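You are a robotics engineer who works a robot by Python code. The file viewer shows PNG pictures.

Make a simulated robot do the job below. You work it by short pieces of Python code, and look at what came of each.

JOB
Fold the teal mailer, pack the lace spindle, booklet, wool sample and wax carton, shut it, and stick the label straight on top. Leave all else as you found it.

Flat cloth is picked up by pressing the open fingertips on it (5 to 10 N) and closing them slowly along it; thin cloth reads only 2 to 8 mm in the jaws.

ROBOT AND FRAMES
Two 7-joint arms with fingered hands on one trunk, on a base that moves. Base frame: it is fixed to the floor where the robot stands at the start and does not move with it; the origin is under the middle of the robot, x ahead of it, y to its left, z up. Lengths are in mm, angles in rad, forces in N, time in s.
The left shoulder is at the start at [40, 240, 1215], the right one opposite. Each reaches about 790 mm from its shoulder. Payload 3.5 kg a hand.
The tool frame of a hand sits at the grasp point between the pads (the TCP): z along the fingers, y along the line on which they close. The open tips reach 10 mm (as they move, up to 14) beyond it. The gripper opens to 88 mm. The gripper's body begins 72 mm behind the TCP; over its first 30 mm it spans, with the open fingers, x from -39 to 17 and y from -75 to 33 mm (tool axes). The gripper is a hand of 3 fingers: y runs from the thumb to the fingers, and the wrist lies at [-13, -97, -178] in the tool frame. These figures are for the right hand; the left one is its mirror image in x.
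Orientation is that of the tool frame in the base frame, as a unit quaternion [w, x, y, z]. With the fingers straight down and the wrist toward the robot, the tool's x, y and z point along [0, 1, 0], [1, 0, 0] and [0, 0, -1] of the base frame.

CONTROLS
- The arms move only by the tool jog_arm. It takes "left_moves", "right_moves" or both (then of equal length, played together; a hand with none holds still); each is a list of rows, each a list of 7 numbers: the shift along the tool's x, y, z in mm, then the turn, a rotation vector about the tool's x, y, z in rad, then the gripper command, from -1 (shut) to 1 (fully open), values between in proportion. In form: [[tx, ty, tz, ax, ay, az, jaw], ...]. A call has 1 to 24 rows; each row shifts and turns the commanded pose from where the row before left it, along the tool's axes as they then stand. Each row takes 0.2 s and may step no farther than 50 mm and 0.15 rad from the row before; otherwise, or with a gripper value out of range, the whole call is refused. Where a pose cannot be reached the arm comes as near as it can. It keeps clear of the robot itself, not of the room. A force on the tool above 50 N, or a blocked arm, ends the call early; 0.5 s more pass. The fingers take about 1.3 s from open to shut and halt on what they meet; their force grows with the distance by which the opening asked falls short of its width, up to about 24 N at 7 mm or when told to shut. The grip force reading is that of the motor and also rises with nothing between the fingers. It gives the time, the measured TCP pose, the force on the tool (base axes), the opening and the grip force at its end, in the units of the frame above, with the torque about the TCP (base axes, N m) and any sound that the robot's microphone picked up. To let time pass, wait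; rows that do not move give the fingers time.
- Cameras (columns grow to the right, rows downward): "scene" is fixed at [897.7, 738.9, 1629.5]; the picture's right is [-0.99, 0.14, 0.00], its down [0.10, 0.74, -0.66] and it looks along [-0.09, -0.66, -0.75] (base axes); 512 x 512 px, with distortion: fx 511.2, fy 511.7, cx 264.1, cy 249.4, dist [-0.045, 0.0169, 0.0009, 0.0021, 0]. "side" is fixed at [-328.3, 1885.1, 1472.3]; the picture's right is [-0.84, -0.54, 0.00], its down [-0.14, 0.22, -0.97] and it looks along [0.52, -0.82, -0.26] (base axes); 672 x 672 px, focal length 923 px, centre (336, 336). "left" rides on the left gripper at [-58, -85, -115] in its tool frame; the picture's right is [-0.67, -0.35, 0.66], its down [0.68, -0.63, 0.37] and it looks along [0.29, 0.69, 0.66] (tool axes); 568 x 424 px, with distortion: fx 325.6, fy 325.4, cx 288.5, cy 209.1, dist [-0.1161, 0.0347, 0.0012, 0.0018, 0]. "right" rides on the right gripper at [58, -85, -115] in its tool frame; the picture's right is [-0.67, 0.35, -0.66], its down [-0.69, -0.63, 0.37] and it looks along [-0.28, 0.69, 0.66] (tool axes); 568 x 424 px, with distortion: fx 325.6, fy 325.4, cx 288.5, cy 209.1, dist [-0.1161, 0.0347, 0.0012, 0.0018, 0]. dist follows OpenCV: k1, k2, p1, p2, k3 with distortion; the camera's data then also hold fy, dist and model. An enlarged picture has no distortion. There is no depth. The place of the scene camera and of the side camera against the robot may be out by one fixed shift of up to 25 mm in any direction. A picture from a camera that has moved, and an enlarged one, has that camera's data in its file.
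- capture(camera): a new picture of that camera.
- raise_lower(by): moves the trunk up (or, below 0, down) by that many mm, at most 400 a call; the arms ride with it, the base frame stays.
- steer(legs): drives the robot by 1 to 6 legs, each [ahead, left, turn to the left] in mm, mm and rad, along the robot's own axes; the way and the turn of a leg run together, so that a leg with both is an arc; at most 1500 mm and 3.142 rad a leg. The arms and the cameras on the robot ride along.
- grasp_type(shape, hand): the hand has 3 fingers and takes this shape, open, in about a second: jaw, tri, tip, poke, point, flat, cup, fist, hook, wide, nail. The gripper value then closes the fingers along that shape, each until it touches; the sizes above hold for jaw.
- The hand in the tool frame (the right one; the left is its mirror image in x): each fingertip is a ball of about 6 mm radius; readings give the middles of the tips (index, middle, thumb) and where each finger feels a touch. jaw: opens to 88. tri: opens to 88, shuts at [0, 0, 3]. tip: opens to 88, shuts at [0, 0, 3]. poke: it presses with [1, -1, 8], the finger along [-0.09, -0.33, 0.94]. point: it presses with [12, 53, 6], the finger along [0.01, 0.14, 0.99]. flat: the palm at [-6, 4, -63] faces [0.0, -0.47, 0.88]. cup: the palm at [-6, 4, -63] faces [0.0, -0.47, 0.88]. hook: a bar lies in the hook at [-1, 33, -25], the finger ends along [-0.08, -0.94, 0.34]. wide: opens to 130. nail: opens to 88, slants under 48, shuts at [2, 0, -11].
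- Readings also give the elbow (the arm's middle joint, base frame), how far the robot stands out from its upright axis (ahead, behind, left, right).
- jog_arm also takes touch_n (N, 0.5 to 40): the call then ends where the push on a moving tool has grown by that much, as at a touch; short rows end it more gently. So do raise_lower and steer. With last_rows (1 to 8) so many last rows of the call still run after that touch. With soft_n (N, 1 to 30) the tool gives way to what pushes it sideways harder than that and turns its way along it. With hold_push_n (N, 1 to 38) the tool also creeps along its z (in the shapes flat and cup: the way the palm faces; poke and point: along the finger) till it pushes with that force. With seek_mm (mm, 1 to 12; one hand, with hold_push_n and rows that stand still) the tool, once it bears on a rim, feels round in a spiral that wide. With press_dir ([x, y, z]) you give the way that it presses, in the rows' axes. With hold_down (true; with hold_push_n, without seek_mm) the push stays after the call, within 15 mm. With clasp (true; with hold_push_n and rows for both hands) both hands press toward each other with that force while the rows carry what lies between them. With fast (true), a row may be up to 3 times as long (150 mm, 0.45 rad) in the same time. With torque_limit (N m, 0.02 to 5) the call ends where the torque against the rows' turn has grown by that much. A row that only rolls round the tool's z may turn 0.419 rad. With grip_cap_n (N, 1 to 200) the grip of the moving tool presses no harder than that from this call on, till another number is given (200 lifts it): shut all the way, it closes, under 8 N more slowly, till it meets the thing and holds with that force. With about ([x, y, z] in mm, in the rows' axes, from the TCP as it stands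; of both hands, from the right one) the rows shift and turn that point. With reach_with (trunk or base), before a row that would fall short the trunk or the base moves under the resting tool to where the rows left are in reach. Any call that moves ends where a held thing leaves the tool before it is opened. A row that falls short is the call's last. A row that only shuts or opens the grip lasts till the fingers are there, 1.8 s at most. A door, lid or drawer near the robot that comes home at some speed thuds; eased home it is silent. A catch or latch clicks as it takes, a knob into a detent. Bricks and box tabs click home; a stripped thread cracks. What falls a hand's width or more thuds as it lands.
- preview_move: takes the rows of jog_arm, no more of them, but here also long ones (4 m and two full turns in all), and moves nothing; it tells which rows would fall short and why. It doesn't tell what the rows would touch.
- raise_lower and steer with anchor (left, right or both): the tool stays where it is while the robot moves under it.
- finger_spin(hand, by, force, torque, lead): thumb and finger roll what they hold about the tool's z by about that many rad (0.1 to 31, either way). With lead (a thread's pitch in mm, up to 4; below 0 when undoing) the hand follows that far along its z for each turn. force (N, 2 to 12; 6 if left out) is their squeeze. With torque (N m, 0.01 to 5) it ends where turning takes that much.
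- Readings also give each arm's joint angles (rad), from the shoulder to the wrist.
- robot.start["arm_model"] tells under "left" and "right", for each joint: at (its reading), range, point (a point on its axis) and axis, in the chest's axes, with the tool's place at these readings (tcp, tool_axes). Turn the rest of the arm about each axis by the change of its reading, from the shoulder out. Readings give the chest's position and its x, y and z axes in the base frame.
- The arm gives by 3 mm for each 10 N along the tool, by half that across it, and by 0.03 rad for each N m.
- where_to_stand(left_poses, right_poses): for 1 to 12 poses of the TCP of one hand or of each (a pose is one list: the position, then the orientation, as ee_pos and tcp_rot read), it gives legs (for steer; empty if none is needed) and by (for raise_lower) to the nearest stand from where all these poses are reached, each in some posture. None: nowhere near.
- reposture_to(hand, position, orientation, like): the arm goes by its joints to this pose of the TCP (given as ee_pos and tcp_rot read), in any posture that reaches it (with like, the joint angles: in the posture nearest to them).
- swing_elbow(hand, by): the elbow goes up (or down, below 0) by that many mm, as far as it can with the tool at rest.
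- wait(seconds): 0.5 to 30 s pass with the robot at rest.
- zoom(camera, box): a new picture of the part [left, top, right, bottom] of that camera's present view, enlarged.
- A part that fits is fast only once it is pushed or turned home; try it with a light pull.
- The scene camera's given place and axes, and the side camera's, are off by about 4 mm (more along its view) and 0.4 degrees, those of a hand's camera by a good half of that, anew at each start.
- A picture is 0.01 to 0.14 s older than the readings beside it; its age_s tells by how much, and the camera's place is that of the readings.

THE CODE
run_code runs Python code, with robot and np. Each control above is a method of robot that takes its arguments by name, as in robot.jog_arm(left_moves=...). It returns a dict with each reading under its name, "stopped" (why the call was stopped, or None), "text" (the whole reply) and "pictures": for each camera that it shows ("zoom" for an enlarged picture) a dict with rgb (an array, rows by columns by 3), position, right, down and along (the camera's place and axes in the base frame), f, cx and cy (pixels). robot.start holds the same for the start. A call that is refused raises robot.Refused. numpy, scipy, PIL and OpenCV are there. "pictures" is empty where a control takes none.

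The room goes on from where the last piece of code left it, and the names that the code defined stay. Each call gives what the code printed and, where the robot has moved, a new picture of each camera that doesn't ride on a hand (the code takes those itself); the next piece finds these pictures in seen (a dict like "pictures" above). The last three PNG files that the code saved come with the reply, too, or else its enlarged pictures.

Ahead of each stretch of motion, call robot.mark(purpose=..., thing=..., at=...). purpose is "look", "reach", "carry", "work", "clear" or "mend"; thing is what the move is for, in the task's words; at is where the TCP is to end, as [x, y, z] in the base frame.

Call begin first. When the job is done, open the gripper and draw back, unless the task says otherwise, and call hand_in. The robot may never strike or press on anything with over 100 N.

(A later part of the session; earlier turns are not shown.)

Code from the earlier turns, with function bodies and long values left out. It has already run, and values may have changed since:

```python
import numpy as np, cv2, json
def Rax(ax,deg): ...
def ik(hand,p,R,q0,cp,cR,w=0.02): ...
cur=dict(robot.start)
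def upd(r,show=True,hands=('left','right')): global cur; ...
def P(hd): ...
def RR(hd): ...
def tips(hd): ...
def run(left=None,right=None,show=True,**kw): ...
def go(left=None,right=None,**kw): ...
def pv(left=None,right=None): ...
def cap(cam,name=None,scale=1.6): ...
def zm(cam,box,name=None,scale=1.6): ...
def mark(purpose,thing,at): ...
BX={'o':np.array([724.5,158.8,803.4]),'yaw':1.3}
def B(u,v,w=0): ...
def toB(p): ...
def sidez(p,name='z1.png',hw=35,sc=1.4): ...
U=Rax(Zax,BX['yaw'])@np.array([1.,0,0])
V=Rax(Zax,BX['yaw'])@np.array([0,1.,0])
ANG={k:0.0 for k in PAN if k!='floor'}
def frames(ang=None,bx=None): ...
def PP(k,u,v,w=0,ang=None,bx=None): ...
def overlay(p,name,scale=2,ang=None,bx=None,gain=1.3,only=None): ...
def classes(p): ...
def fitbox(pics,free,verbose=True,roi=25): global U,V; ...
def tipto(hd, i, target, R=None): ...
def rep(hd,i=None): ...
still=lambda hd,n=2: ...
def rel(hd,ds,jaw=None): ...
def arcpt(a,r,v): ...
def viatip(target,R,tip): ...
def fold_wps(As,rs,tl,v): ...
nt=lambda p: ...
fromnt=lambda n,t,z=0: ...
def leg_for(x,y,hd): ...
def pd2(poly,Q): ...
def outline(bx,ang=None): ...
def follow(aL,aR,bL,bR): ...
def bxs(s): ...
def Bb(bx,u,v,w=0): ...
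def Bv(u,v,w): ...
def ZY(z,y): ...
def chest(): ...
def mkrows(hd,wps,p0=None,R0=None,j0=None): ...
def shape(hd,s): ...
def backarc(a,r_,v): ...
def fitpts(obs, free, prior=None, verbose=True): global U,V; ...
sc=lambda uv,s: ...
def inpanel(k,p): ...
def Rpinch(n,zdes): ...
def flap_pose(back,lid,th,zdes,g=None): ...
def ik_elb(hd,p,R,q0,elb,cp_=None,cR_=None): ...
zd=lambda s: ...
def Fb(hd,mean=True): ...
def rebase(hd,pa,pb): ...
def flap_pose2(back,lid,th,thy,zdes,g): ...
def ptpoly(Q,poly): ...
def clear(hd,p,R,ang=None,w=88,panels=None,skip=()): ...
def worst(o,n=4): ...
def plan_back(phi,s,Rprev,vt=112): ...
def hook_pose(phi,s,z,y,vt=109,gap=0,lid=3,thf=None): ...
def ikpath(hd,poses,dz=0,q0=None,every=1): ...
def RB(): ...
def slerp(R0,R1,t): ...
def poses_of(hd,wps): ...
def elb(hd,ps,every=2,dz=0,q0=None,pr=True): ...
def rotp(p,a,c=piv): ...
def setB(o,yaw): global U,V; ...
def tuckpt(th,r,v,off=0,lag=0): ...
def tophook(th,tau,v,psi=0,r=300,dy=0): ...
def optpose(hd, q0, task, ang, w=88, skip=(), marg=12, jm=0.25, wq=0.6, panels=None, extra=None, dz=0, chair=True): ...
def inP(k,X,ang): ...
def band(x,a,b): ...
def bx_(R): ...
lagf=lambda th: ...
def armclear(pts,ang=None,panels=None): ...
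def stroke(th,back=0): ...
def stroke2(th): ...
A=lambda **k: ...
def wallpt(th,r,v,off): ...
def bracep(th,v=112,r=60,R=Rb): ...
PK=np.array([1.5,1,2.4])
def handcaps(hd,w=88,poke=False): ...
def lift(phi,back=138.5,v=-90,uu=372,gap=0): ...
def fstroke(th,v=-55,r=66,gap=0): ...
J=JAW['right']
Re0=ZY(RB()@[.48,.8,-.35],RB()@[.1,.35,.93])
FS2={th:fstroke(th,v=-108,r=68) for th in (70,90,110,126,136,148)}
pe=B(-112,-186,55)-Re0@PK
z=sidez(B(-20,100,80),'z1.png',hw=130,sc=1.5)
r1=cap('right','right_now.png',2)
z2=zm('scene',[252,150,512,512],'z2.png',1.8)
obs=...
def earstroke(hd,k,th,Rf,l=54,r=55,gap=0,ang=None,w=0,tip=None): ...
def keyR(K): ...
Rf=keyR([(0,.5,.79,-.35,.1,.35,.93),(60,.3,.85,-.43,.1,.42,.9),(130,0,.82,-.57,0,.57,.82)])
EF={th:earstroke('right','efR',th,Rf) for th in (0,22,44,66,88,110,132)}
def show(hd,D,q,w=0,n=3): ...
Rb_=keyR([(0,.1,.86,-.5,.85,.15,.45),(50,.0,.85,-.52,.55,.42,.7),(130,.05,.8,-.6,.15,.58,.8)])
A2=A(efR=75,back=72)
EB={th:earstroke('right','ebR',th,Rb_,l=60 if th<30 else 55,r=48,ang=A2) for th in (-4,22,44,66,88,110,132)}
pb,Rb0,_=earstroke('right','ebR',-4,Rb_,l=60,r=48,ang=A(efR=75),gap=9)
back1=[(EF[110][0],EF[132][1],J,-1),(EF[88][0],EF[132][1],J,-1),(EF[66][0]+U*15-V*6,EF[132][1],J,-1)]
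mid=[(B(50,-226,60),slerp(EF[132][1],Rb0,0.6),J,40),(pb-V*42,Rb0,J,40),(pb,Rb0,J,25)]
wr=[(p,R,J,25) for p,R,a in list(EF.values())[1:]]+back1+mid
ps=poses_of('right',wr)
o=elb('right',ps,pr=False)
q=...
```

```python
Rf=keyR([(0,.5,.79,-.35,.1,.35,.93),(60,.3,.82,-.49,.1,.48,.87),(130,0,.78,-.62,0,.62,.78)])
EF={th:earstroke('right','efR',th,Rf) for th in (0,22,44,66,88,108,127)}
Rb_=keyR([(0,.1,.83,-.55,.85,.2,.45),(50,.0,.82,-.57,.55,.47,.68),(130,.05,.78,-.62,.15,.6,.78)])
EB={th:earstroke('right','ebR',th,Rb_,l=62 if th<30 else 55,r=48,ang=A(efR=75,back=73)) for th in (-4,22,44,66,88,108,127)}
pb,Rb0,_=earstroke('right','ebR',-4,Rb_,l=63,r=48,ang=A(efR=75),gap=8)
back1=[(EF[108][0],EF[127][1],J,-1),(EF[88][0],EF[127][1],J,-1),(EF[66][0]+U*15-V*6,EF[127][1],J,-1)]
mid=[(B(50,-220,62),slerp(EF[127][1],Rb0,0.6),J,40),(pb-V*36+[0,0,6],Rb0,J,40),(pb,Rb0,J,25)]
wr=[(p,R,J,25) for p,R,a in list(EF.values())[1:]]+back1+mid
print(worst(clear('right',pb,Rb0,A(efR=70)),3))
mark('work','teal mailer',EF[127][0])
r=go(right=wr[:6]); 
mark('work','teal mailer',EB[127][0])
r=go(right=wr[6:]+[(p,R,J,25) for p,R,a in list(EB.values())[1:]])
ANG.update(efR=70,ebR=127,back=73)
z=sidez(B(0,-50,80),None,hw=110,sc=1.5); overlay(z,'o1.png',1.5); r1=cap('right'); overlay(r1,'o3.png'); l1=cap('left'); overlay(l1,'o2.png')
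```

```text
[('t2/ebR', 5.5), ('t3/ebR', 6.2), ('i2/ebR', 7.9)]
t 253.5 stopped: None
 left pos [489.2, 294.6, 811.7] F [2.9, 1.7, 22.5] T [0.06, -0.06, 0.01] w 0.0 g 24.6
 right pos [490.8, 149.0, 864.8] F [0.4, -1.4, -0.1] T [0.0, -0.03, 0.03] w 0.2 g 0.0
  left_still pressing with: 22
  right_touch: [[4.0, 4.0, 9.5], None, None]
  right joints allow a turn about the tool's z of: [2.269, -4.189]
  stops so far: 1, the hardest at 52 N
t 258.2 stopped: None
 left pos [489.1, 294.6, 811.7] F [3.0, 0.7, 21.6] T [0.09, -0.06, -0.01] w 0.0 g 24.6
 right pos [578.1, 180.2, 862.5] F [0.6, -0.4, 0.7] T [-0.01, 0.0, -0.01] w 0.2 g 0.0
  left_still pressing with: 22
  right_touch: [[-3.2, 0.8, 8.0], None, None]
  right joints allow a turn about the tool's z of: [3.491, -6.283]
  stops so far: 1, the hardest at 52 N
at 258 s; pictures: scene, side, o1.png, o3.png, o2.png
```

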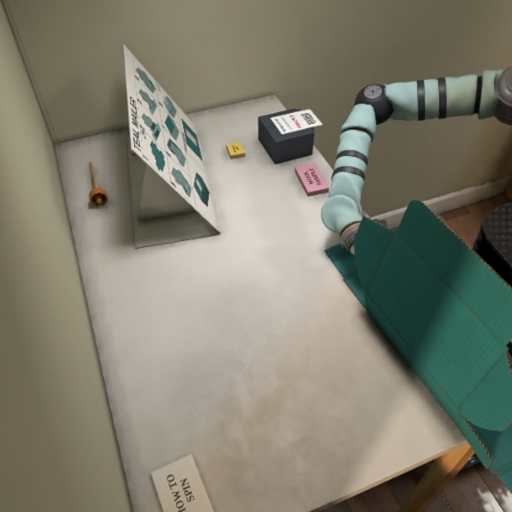

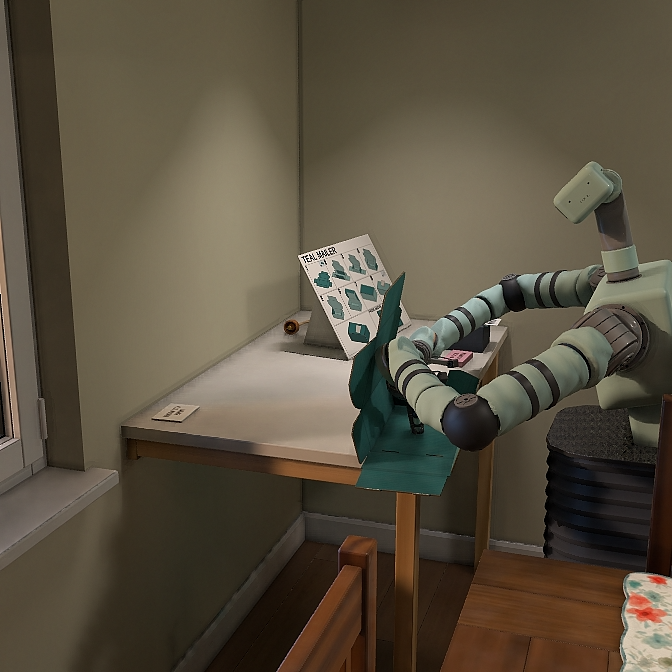

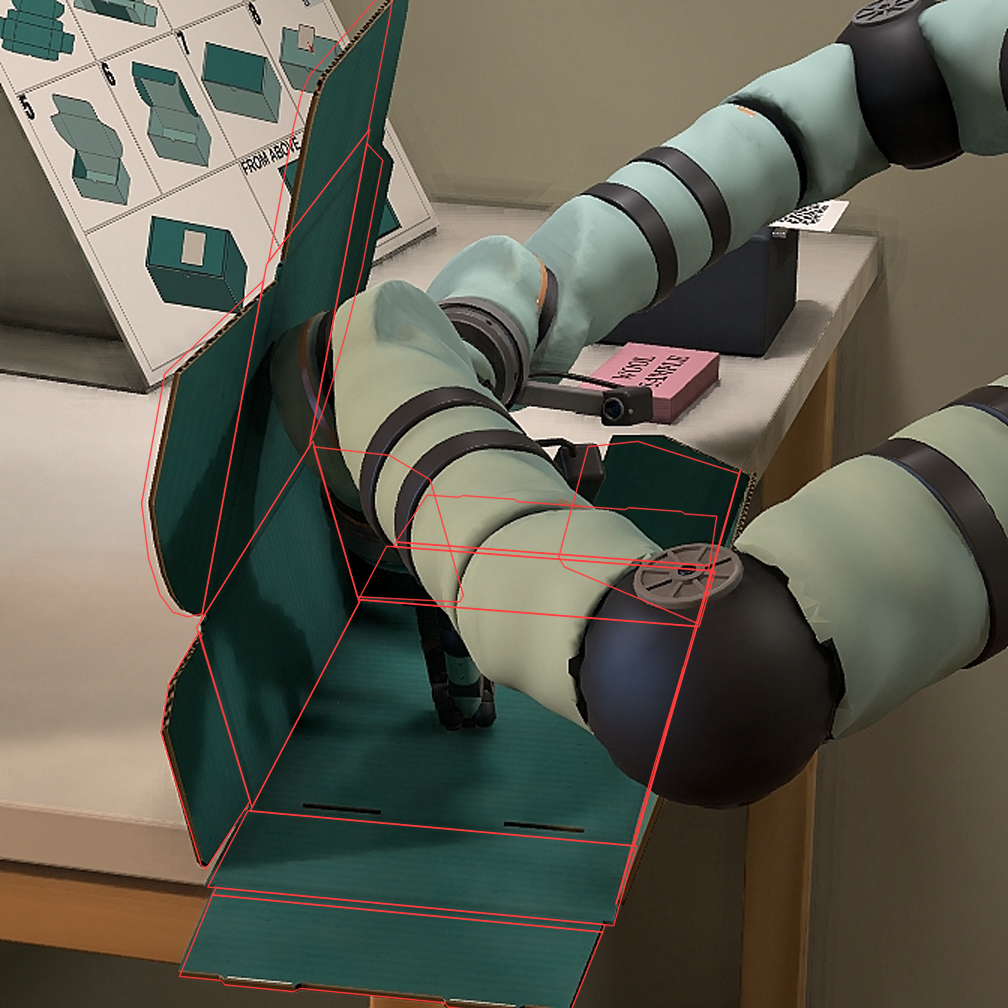

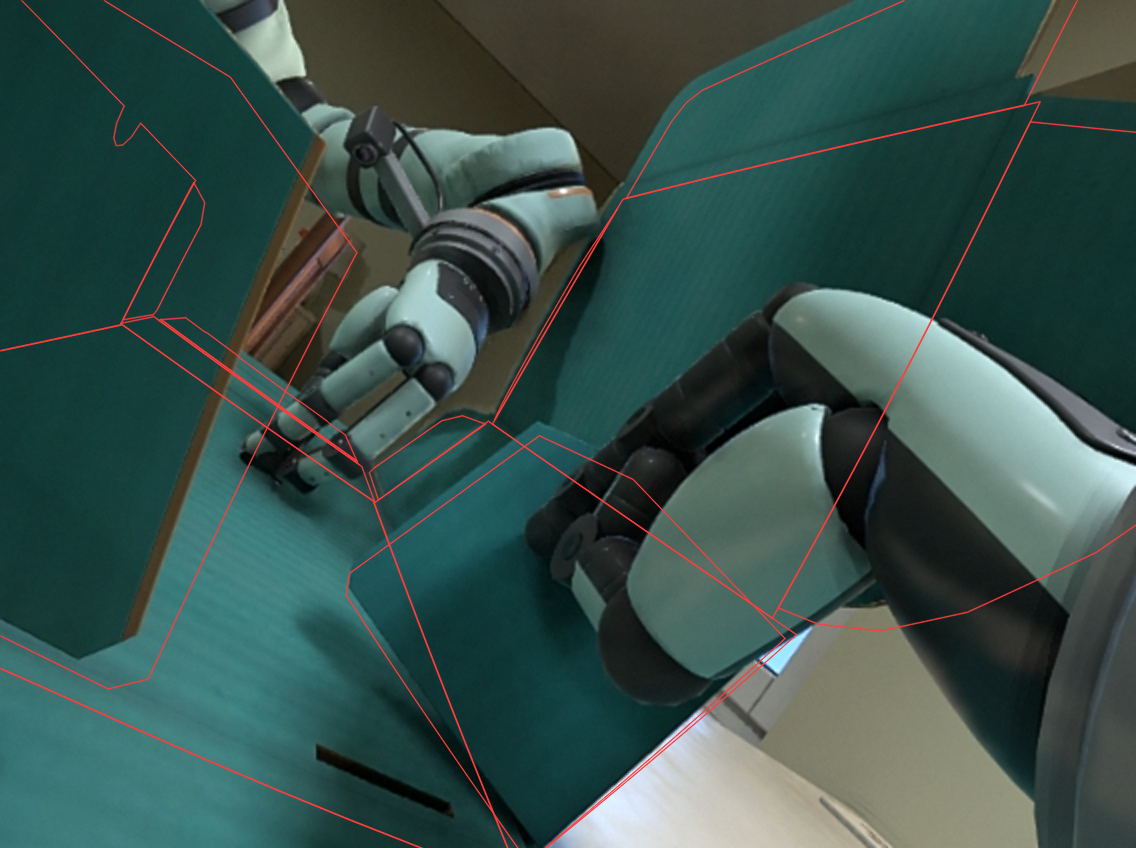

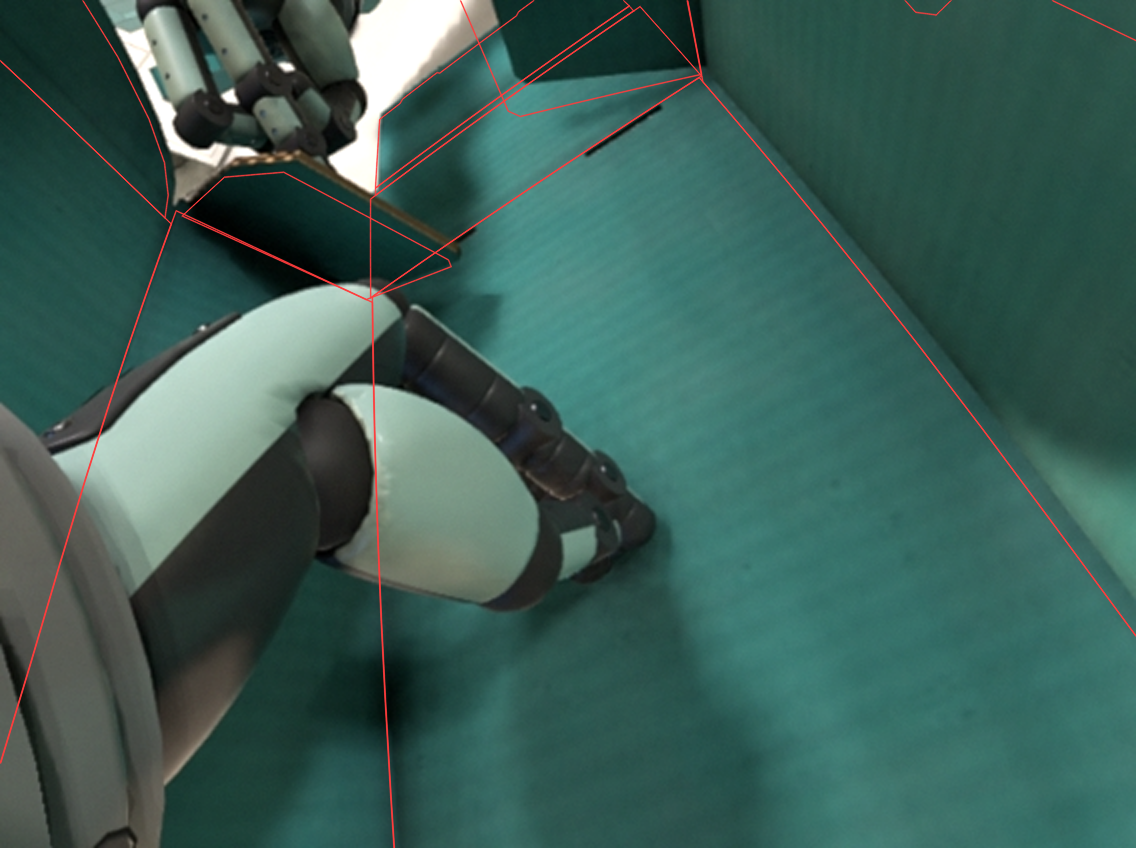

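```python
ANG.update(efR=57,ebR=119,back=74,lid=29)
fitpts([(z,sc((201,622),1.5),'back',(165,132,-1.5)),(z,sc((176,375),1.5),'flL',(292,201,-1.5)),(r1,sc((1034,75),2),'lid',(325,-127,0)),(l1,sc((300,155),2),'ebR',(146.5,-212,-1.5)),(z,sc((612,436),1.5),'efR',(-146.5,-212,-1.5)),(r1,sc((323,141),2),'efR',(-146.5,-212,-1.5)),(z,sc((756,474),1.5),'front',(-164,-135,-1.5))],['back','lid','ebR','efR','front'])
print(worst(clear('right',P('right'),RR('right')),3))
Rb_=keyR([(120,.05,.78,-.62,.15,.6,.78),(155,.3,.72,-.62,.2,.58,.78)])
EB2={th:earstroke('right','ebR',th,Rb_,l=55,r=50) for th in (130,140,150)}
show('right',EB2,np.array(cur['right_joint angles']))
mark('work','teal mailer',EB2[150][0])
r=go(right=[(p,R,J,5) for p,R,a in EB2.values()],touch_n=3)
l1=cap('left','left_now.png',2)
```

```text
fit [495.21 267.79 803.4 ] 19.5 {'front': np.float64(72.0), 'back': np.float64(74.4), 'lid': np.float64(26.5), 'efL': np.float64(0.3), 'ebL': np.float64(-3.2), 'flL': np.float64(-17.6), 'efR': np.float64(65.1), 'ebR': np.float64(122.6)} res [1.  0.9 1.7 0.6 0.3 1.6 1. ]
[('i3/ebR', -4.0), ('i2/ebR', 6.3), ('m2/ebR', 8.5)]
130 [  51. -108.   60.] 0.0 [ 1.36  0.91 -1.37  1.62  0.1   0.63  0.9 ] elb [ 424. -379.] 991 wr [  25. -306.   95.] [('i3/ebR', 0.0), ('i2/ebR', 10.6), ('m2/ebR', 12.6)] [('wrist/flR', 42.2)]
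140 [  56. -100.   58.] 0.0 [ 1.32  0.9  -1.32  1.66  0.13  0.5   0.88] elb [ 420. -379.] 979 wr [  16. -296.   94.] [('i3/ebR', 0.0), ('i2/ebR', 10.9), ('m2/ebR', 11.8)] [('wrist/flR', 40.7)]
150 [ 63. -93.  57.] 0.0 [ 1.27  0.88 -1.25  1.69  0.16  0.38  0.85] elb [ 416. -377.] 965 wr [   8. -286.   92.] [('i3/ebR', 0.0), ('m2/ebR', 10.9), ('i2/ebR', 11.1)] [('wrist/flR', 39.8)]
t 259.7 stopped: None
 left pos [489.1, 294.6, 811.7] F [3.6, 0.0, 23.1] T [0.08, -0.06, -0.01] w 0.0 g 23.7
 right pos [586.5, 201.5, 861.1] F [-0.5, -1.0, -0.9] T [-0.01, -0.01, 0.01] w 0.2 g 0.2
  left_still pressing with: 22
  right_touch: [[-2.1, -4.6, 5.8], None, None]
  right joints allow a turn about the tool's z of: [2.443, -4.363]
  stops so far: 1, the hardest at 52 N
at 260 s; pictures: scene, side, left_now.png
```

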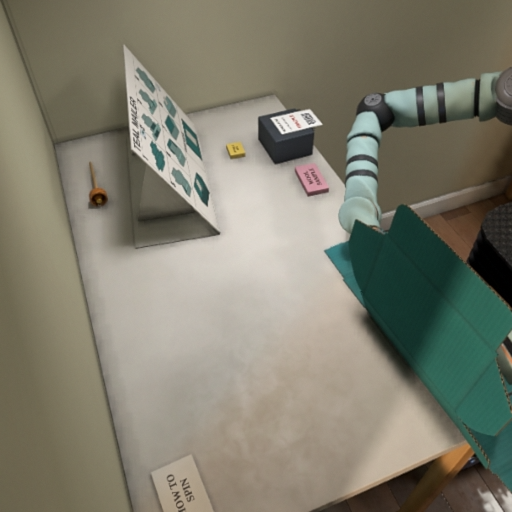

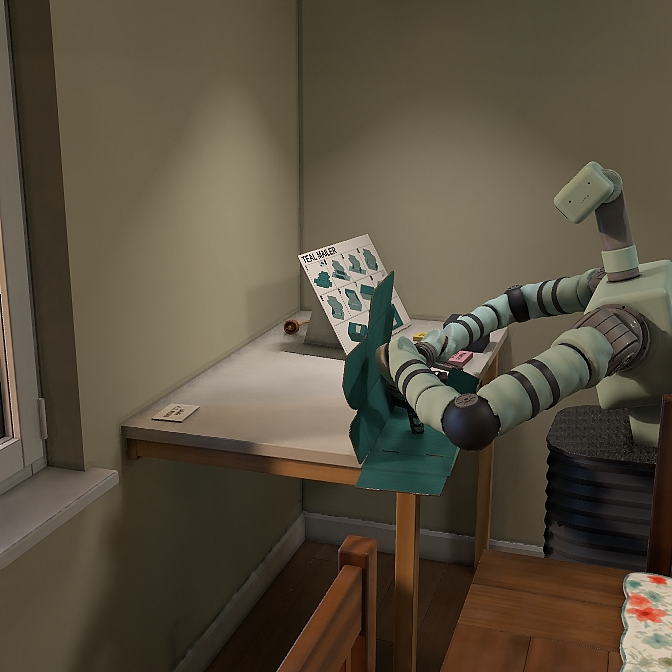

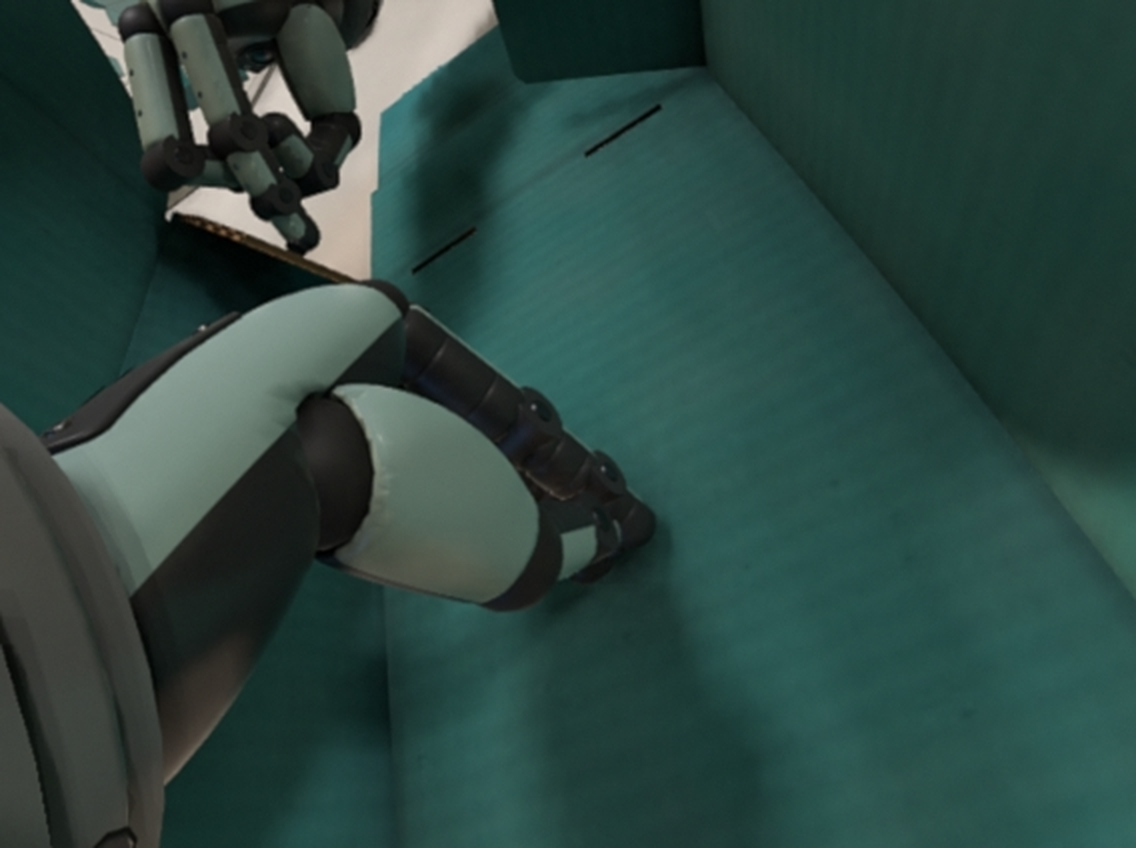

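```python
ANG.update(back=69,ebR=78)
tm=tips('left')[1]; tml=np.array(cur['left_fingertips'][1]); Rl=RR('left')
def leanL(d):
    R=Rax(V,d)@Rl; return tm-R@tml,R
for d in (10,14,17):
    p,R=leanL(d); q,e,ea,pts=ik('left',p,R,np.array(cur['left_joint angles']),*chest(),0.005)
    for lam in range(25,-70,-1):
        a=A(back=90,lid=lam); c=clear('left',p,R,a,0,panels=['lid','flL','tuck']); c.update(armclear(pts,a,['lid','flL','tuck']))
        if min(c.values())>0: break
    print(d,round(e,1),q.round(2),lam,worst(c,3),worst(clear('left',p,R,a,0,panels=['back','ebL']),2))
Rw=ZY(RB()@[.05,.95,-.3],RB()@[.97,0,.2])
def wallpush(th,gap=0,R=Rw,v=-117,r=63):
    a=A(back=th,lid=26 if th<75 else 100-th); nrm=-frames(a)['back'][0][:,2]
    p=PP('back',81.5+r,v,-30,ang=a)-R@PK
    for it in range(80):
        m=min(clear('right',p,R,a,panels=['back']).values())
        if m<0.2: break
        p=p-nrm*m*0.8
    return p+nrm*gap,R,a
WP={th:wallpush(th) for th in (69,80,90)}
show('right',WP,np.array(cur['right_joint angles']),n=5)
pw=wallpush(69,gap=9)[0]; Rc=RR('right')
wr=[(EB[108][0],slerp(Rc,EB[108][1],0.6),J,20),(EB[66][0]+U*8,slerp(Rc,Rw,0.45),J,25),(B(96,-170,56),slerp(Rc,Rw,0.9),J,30),(pw-V*34,Rw,J,30),(pw,Rw,J,20)]
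ps=poses_of('right',wr); o=elb('right',ps,pr=False)
for (p,R,j),(q,e,ea,pts) in list(zip(ps,o)): print(toB(p).round(),round(e,1),toB(pts[5]).round(),worst(clear('right',p,R),3),worst(armclear(pts),1))
pv(right=wr);
```

```text
10 0.0 [ 1.02  1.06 -0.74  1.82  2.23 -1.5   0.11] -28 [('wrist/lid', 0.2), ('ring/lid', 5.2), ('wrist/flL', 9.2)] [('p2/back', 11.6), ('m1/back', 23.3)]
14 0.0 [ 1.04  1.04 -0.75  1.77  2.31 -1.54  0.12] -48 [('wrist/lid', 0.3), ('p2/lid', 5.5), ('ring/lid', 9.6)] [('p2/back', 5.5), ('ring/back', 18.4)]
17 0.0 [ 1.06  1.03 -0.77  1.72  2.36 -1.58  0.13] -69 [('wrist/lid', -1.3), ('p2/lid', 1.0), ('wrist/flL', 10.4)] [('p2/back', 1.0), ('ring/back', 14.2)]
69 [ 110. -120.   54.] 0.0 [ 1.12  0.82 -1.08  1.65  0.84  0.01  1.52] elb [ 399. -376.] 927 wr [   9. -294.   76.] [('i3/back', 0.2), ('i2/back', 0.8), ('i2/ebR', 0.9), ('i3/ebR', 1.9), ('t2/ebR', 2.8)] [('wrist/iR', 21.5)]
80 [  99. -120.   58.] 0.0 [ 1.07  0.83 -1.02  1.71  0.83 -0.05  1.52] elb [ 390. -381.] 920 wr [  -2. -294.   81.] [('i3/back', 0.2), ('i2/back', 2.4), ('i2/ebR', 2.5), ('t2/ebR', 3.0), ('i3/ebR', 3.5)] [('wrist/iR', 26.1)]
90 [  88. -120.   61.] 0.0 [ 1.02  0.83 -0.97  1.76  0.82 -0.1   1.53] elb [ 381. -385.] 912 wr [ -13. -294.   83.] [('i3/back', 0.1), ('t2/ebR', 3.3), ('i2/back', 3.8), ('i2/ebR', 3.9), ('i3/ebR', 4.8)] [('wrist/iR', 28.4)]
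[  54. -110.   59.] 0.0 [  10. -305.   95.] [('t2/ebR', -8.9), ('m3/ebR', -5.3), ('t3/ebR', -1.6)] [('wrist/iR', 45.3)]
[  44. -127.   61.] 0.0 [  11. -325.   95.] [('m2/ebR', -8.4), ('m3/ebR', -6.6), ('t3/ebR', -4.0)] [('wrist/iR', 45.3)]
[  48. -137.   60.] 0.0 [   4. -333.   90.] [('i2/ebR', -8.4), ('i3/ebR', -4.6), ('i1/ebR', 1.2)] [('wrist/iR', 40.9)]
[  52. -147.   60.] 0.0 [  -2. -341.   86.] [('i3/ebR', -7.0), ('i2/ebR', -0.3), ('i1/ebR', 10.1)] [('wrist/iR', 37.1)]
[  56. -157.   59.] 0.0 [  -8. -348.   83.] [('i3/ebR', 1.8), ('i2/ebR', 10.9), ('i1/ebR', 21.4)] [('wrist/iR', 34.1)]
[  59. -167.   58.] 0.0 [ -15. -354.   81.] [('i3/ebR', 12.2), ('i2/ebR', 22.1), ('m1/flR', 32.4)] [('wrist/iR', 31.8)]
[  68. -167.   58.] 0.0 [ -12. -353.   79.] [('i3/ebR', 14.9), ('i2/ebR', 25.9), ('m1/flR', 30.0)] [('wrist/iR', 28.9)]
[  78. -168.   57.] 0.0 [  -8. -351.   77.] [('i3/ebR', 17.6), ('i1/flR', 26.1), ('i2/flR', 27.1)] [('wrist/iR', 26.6)]
[  87. -169.   57.] 0.0 [  -5. -349.   77.] [('i3/ebR', 20.3), ('i1/flR', 24.4), ('i2/flR', 25.3)] [('wrist/iR', 24.9)]
[  96. -170.   56.] 0.0 [  -1. -347.   77.] [('i3/ebR', 23.0), ('i3/back', 24.8), ('i2/flR', 26.2)] [('wrist/iR', 23.8)]
[ 119. -154.   50.] 0.0 [  17. -328.   73.] [('i3/back', 15.2), ('i3/ebR', 15.9), ('ring/iR', 23.2)] [('wrist/iR', 18.3)]
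[ 119. -137.   50.] 0.0 [  17. -311.   73.] [('i3/back', 9.2), ('i3/ebR', 9.2), ('i2/back', 14.7)] [('wrist/iR', 18.3)]
[ 119. -120.   50.] 0.0 [  17. -294.   73.] [('t2/back', 4.5), ('t2/ebR', 4.7), ('t3/back', 6.5)] [('wrist/iR', 18.3)]
13 rows: every row is in reach
right fingertips at the last pose, as now bent (base frame): [[639.0, 193.0, 856.0], [655.0, 156.0, 859.0], [652.0, 164.0, 868.0]]
at 260 s; pictures: scene, side
```

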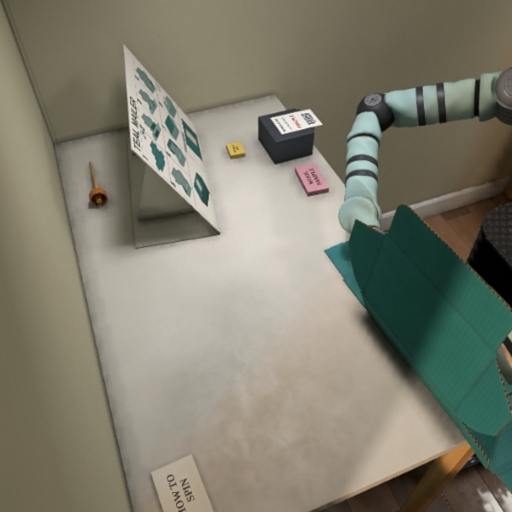

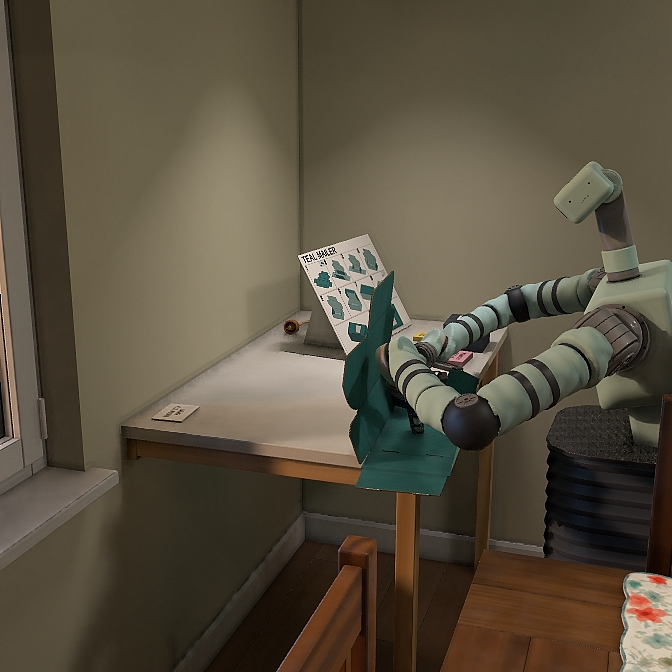

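```python
WP={th:wallpush(th,v=-121) for th in (69,80,90)}
pw=wallpush(69,gap=9,v=-121)[0]
wr=wr[:3]+[(pw-V*32,Rw,J,30),(pw,Rw,J,20)]
mark('work','teal mailer',WP[90][0])
r=go(right=wr+[(WP[80][0],Rw,J,10),(WP[90][0],Rw,J,6)])
pl3,Rl3=leanL(10)
pd=[float(x) for x in RR('left').T@np.array([0,0,-1.])]
r=run(left=mkrows('left',[(pl3,Rl3,-1,-4)])+still('left',2),hold_push_n=26,hold_down=True,press_dir=pd)
ANG.update(back=90,lid=-26)
z=sidez(B(40,100,120),'z1.png',hw=120,sc=1.5); overlay(z,'o1.png',1.5); r1=cap('right'); overlay(r1,'o3.png')
```

```text
t 263.9 stopped: None
 left pos [489.1, 294.5, 811.6] F [1.1, 0.2, 22.3] T [0.1, -0.04, -0.02] w 0.0 g 23.8
 right pos [618.7, 179.9, 864.3] F [4.7, -0.5, -1.3] T [0.0, 0.01, -0.01] w 0.2 g 0.1
  left_still pressing with: 22
  right_touch: [[2.3, 2.5, 4.6], None, [3.6, -17.7, -15.8]]
  right joints allow a turn about the tool's z of: [2.443, -6.283]
  stops so far: 1, the hardest at 52 N
t 265.8 stopped: None
 left pos [489.1, 294.1, 812.0] F [1.4, -2.2, 26.2] T [0.19, -0.11, -0.05] w 0.0 g 24.1
 right pos [618.3, 182.2, 864.9] F [3.5, 2.0, 0.1] T [0.03, -0.01, -0.03] w 0.2 g 0.0
  left_mean force: [0.76, -1.68, 26.01]
  left_still pressing with: 26
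  left_touch: [None, [8.1, -3.3, 2.2], None]
  right_mean force: [3.43, 1.73, -0.98]
  right_touch: [[3.0, -4.7, 2.0], None, [3.8, -18.3, -16.2]]
  left joints allow a turn about the tool's z of: [0.873, -2.793]
  stops so far: 1, the hardest at 52 N
at 266 s; pictures: scene, side, z1.png, o1.png, o3.png
```

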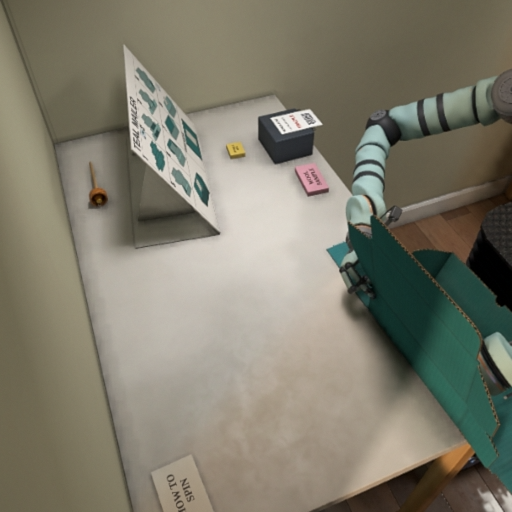

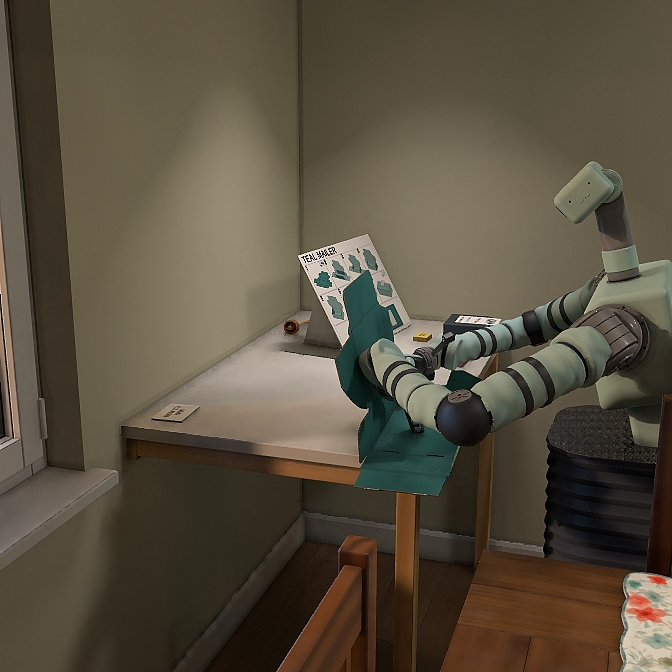

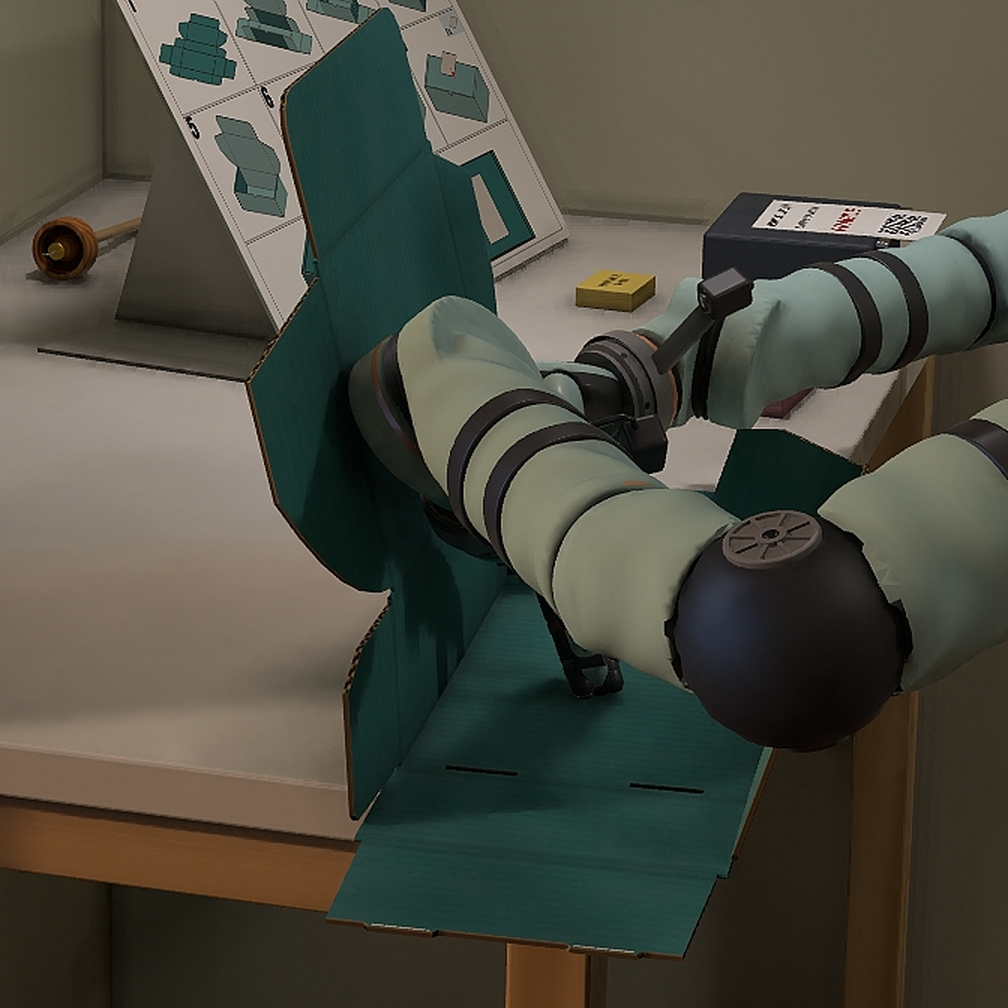

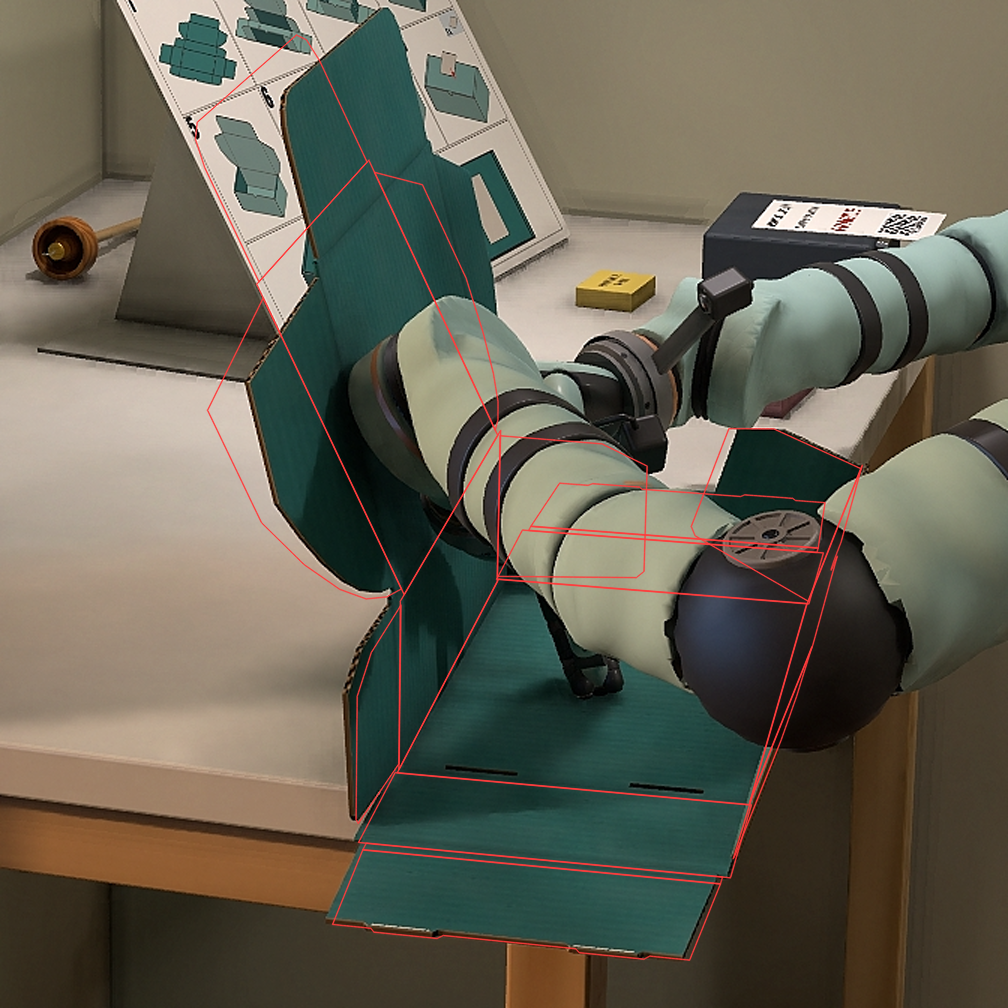

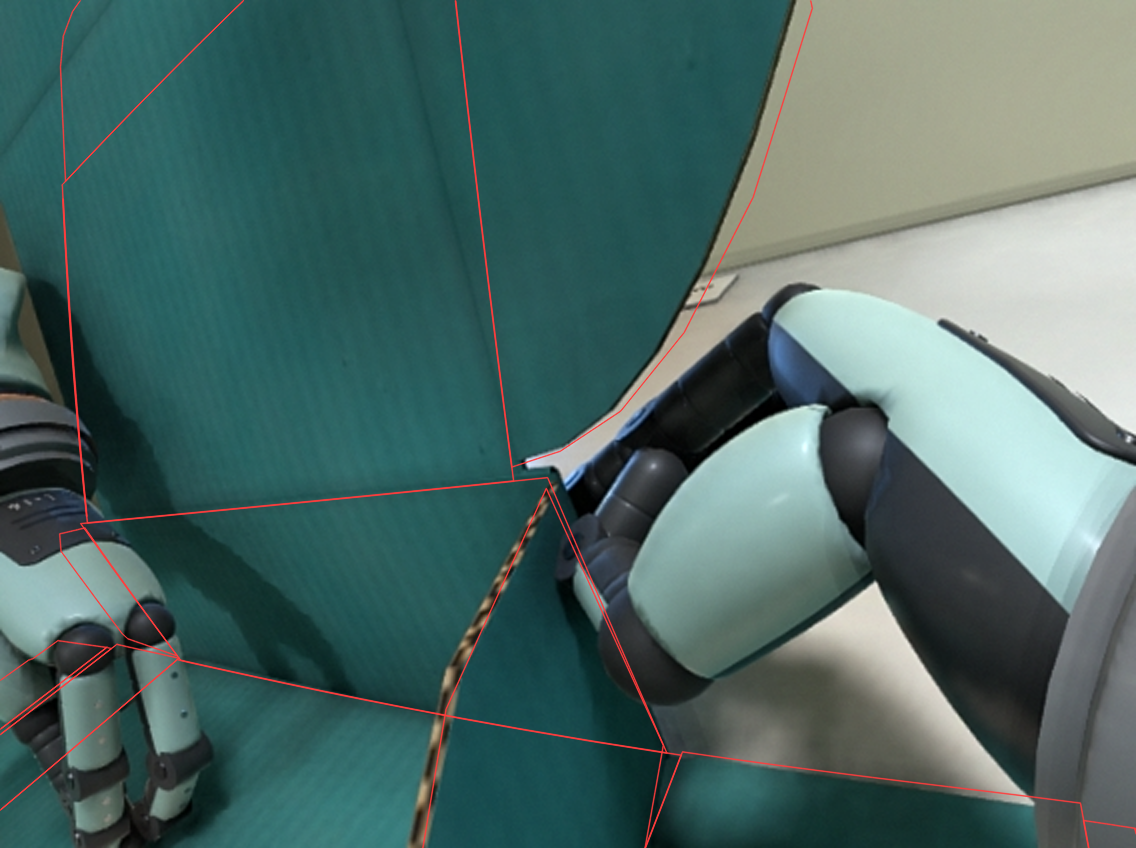

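```python
ANG.update(back=86,lid=-10)
fitpts([(z,sc((390,592),1.5),'back',(165,132,-1.5)),(z,sc((247,380),1.5),'flL',(292,201,-1.5)),(z,sc((328,918),1.5),'iL',(75.5,309.5,0)),(z,sc((685,955),1.5),'iL',(-75.5,309.5,0)),(z,sc((447,767),1.5),'floor',(60,131.5,0)),(z,sc((388,10),1.5),'tuck',(400,-110,-1.5)),(z,sc((316,262),1.5),'lid',(325,124,-1.5)),(r1,sc((555,468),2),'back',(165,-135,0)),(z,sc((737,430),1.5),'efR',(-146.5,-212,-1.5)),(z,sc((864,466),1.5),'front',(-164,-135,-1.5))],['x','y','yaw','back','lid','flL','efR','front'])
print(worst(clear('left',P('left'),RR('left'),None,0,panels=['back','lid','flL']),6))
pl4,Rl4=leanL(17)
pd=[float(x) for x in RR('left').T@np.array([0,0,-1.])]
mark('work','teal mailer',pl4)
r=run(left=mkrows('left',[(pl4,Rl4,-1,-3)])+still('left',2),hold_push_n=26,hold_down=True,press_dir=pd)
z=sidez(B(40,100,120),'z1.png',hw=120,sc=1.5); r1=cap('right','right_now.png',2)
```

```text
fit [493.99 265.94 803.4 ] 18.79 {'front': np.float64(73.6), 'back': np.float64(85.7), 'lid': np.float64(-9.3), 'efL': np.float64(0.3), 'ebL': np.float64(-3.2), 'flL': np.float64(-17.5), 'efR': np.float64(61.4), 'ebR': 78} res [1.8 0.6 0.3 0.4 0.3 2.3 0.8 1.3 0.2 0.7]
[('ring/lid', -2.6), ('ring/flL', -1.4), ('p2/back', 16.8), ('p2/lid', 16.8), ('ring/back', 25.9), ('m1/back', 27.1)]
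t 266.9 stopped: None
 left pos [489.1, 293.5, 811.1] F [0.2, -5.4, 26.4] T [0.09, -0.18, -0.04] w 0.0 g 24.3
 right pos [618.0, 180.1, 864.9] F [2.8, 1.7, -0.3] T [0.0, -0.01, 0.03] w 0.2 g 0.1
  left_mean force: [0.71, -4.65, 25.9]
  left_still pressing with: 26
  left_touch: [None, [8.4, -1.4, 2.3], None]
  right_mean force: [3.99, 1.12, -0.55]
  right_touch: [[3.3, -4.4, 1.8], None, [3.8, -17.7, -16.0]]
  left joints allow a turn about the tool's z of: [0.698, -2.793]
  stops so far: 1, the hardest at 52 N
at 267 s; pictures: scene, side, z1.png, right_now.png
```

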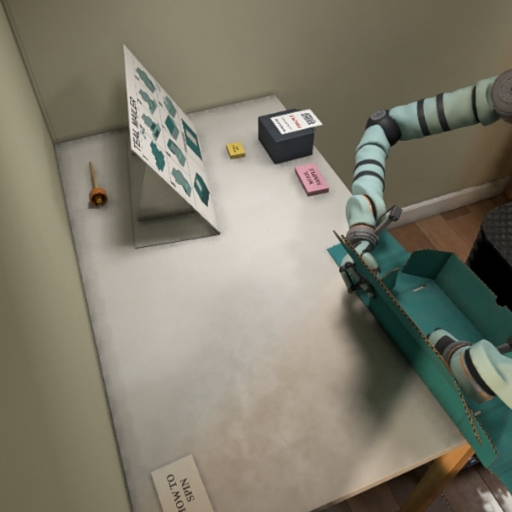

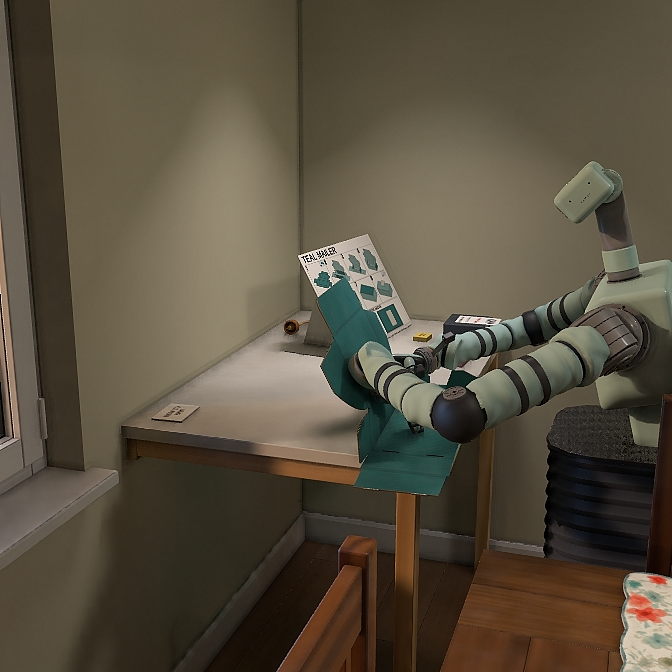

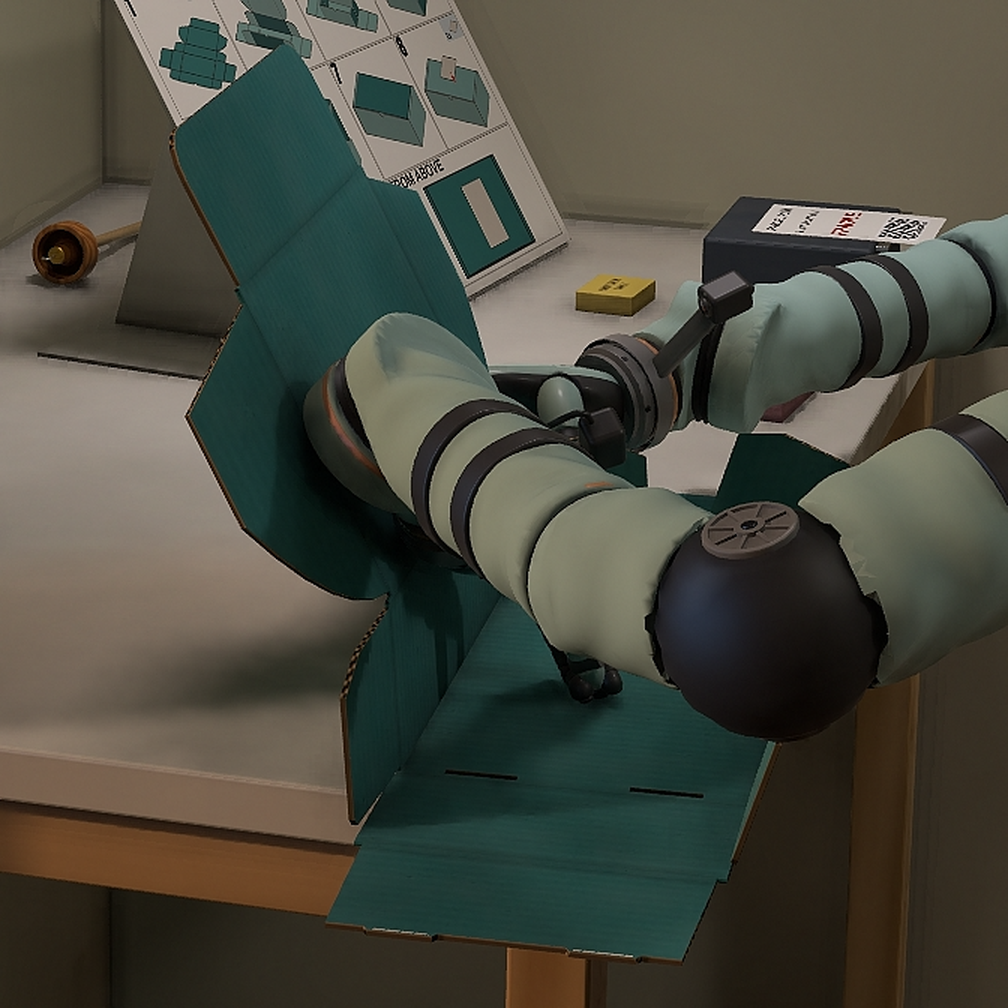

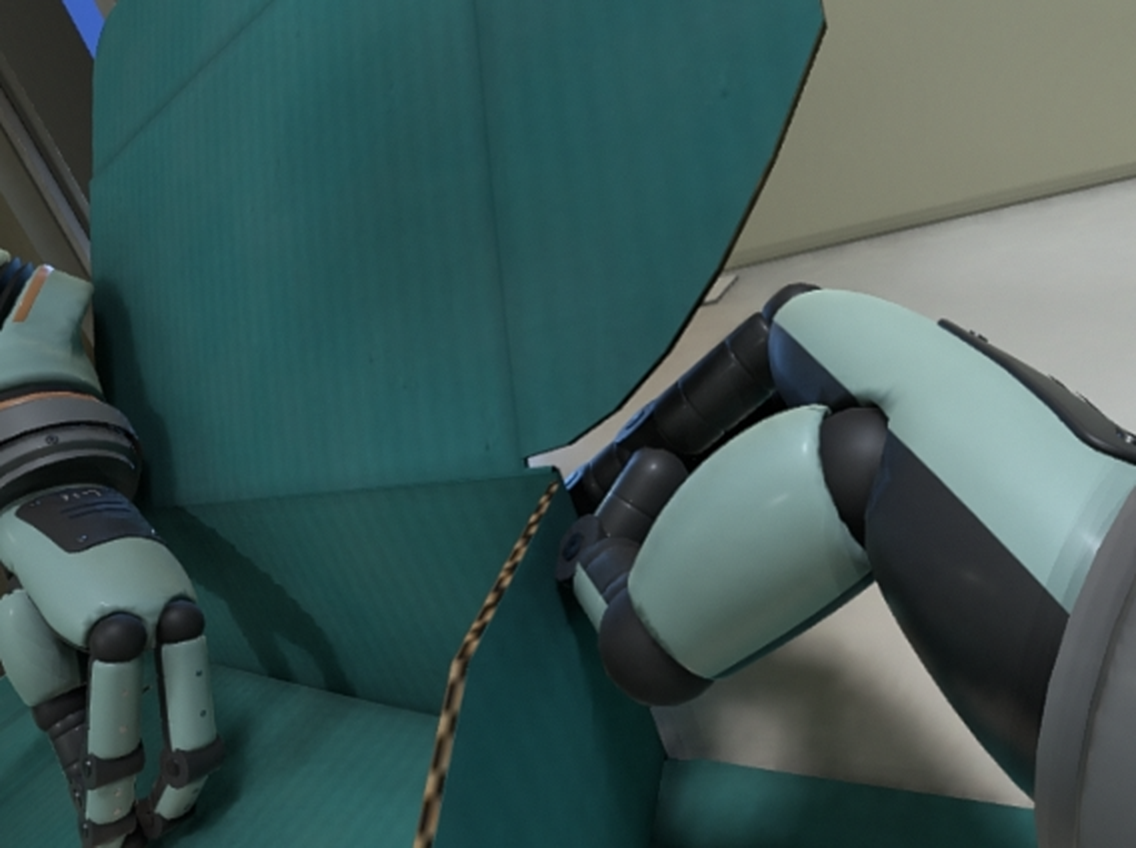

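```python
ANG.update(lid=-23)
fitpts([(z,sc((389,595),1.5),'back',(165,132,-1.5)),(z,sc((188,417),1.5),'flL',(292,201,-1.5)),(z,sc((288,45),1.5),'tuck',(400,-110,-1.5)),(z,sc((238,288),1.5),'lid',(325,124,-1.5))],['back','lid'])
pl5,Rl5=leanL(-13)
pd=[float(x) for x in RR('left').T@np.array([0,0,-1.])]
mark('work','teal mailer',pl5)
r=run(left=mkrows('left',[(pl5,Rl5,-1,-8)])+still('left',1),hold_push_n=20,hold_down=True,press_dir=[0,0,1.])
z=sidez(B(40,100,120),'z1.png',hw=120,sc=1.5); r1=cap('right','right_now.png',2)
print([toB(t).round(1) for t in tips('left')],bx_(RR('left')).round(2))
```

```text
fit [493.99 265.94 803.4 ] 18.79 {'front': np.float64(73.6), 'back': np.float64(85.7), 'lid': np.float64(-23.2), 'efL': np.float64(0.3), 'ebL': np.float64(-3.2), 'flL': np.float64(-17.5), 'efR': np.float64(61.4), 'ebR': 78} res [2.4 0.8 1.6 0.5]
t 269.2 stopped: None
 left pos [486.4, 292.3, 811.6] F [-4.3, -6.8, 20.7] T [-0.11, 0.11, 0.01] w 0.0 g 24.2
 right pos [617.7, 180.1, 864.7] F [-0.2, -0.6, 0.1] T [0.01, 0.0, 0.01] w 0.2 g 0.0
  left_still pressing with: 20
  right_touch: [[3.9, -6.3, 2.1], None, None]
  left joints allow a turn about the tool's z of: [4.363, -1.745]
  stops so far: 1, the hardest at 52 N
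[array([-4.1, 27.6,  5.5]), array([ 9.6, 34. , 10.3]), array([ 3.1, 25.1,  8.5])] [[ 0.98  0.2   0.02]
 [ 0.2  -0.98 -0.  ]
 [ 0.02  0.01 -1.  ]]
at 269 s; pictures: scene, side, z1.png, right_now.png
```

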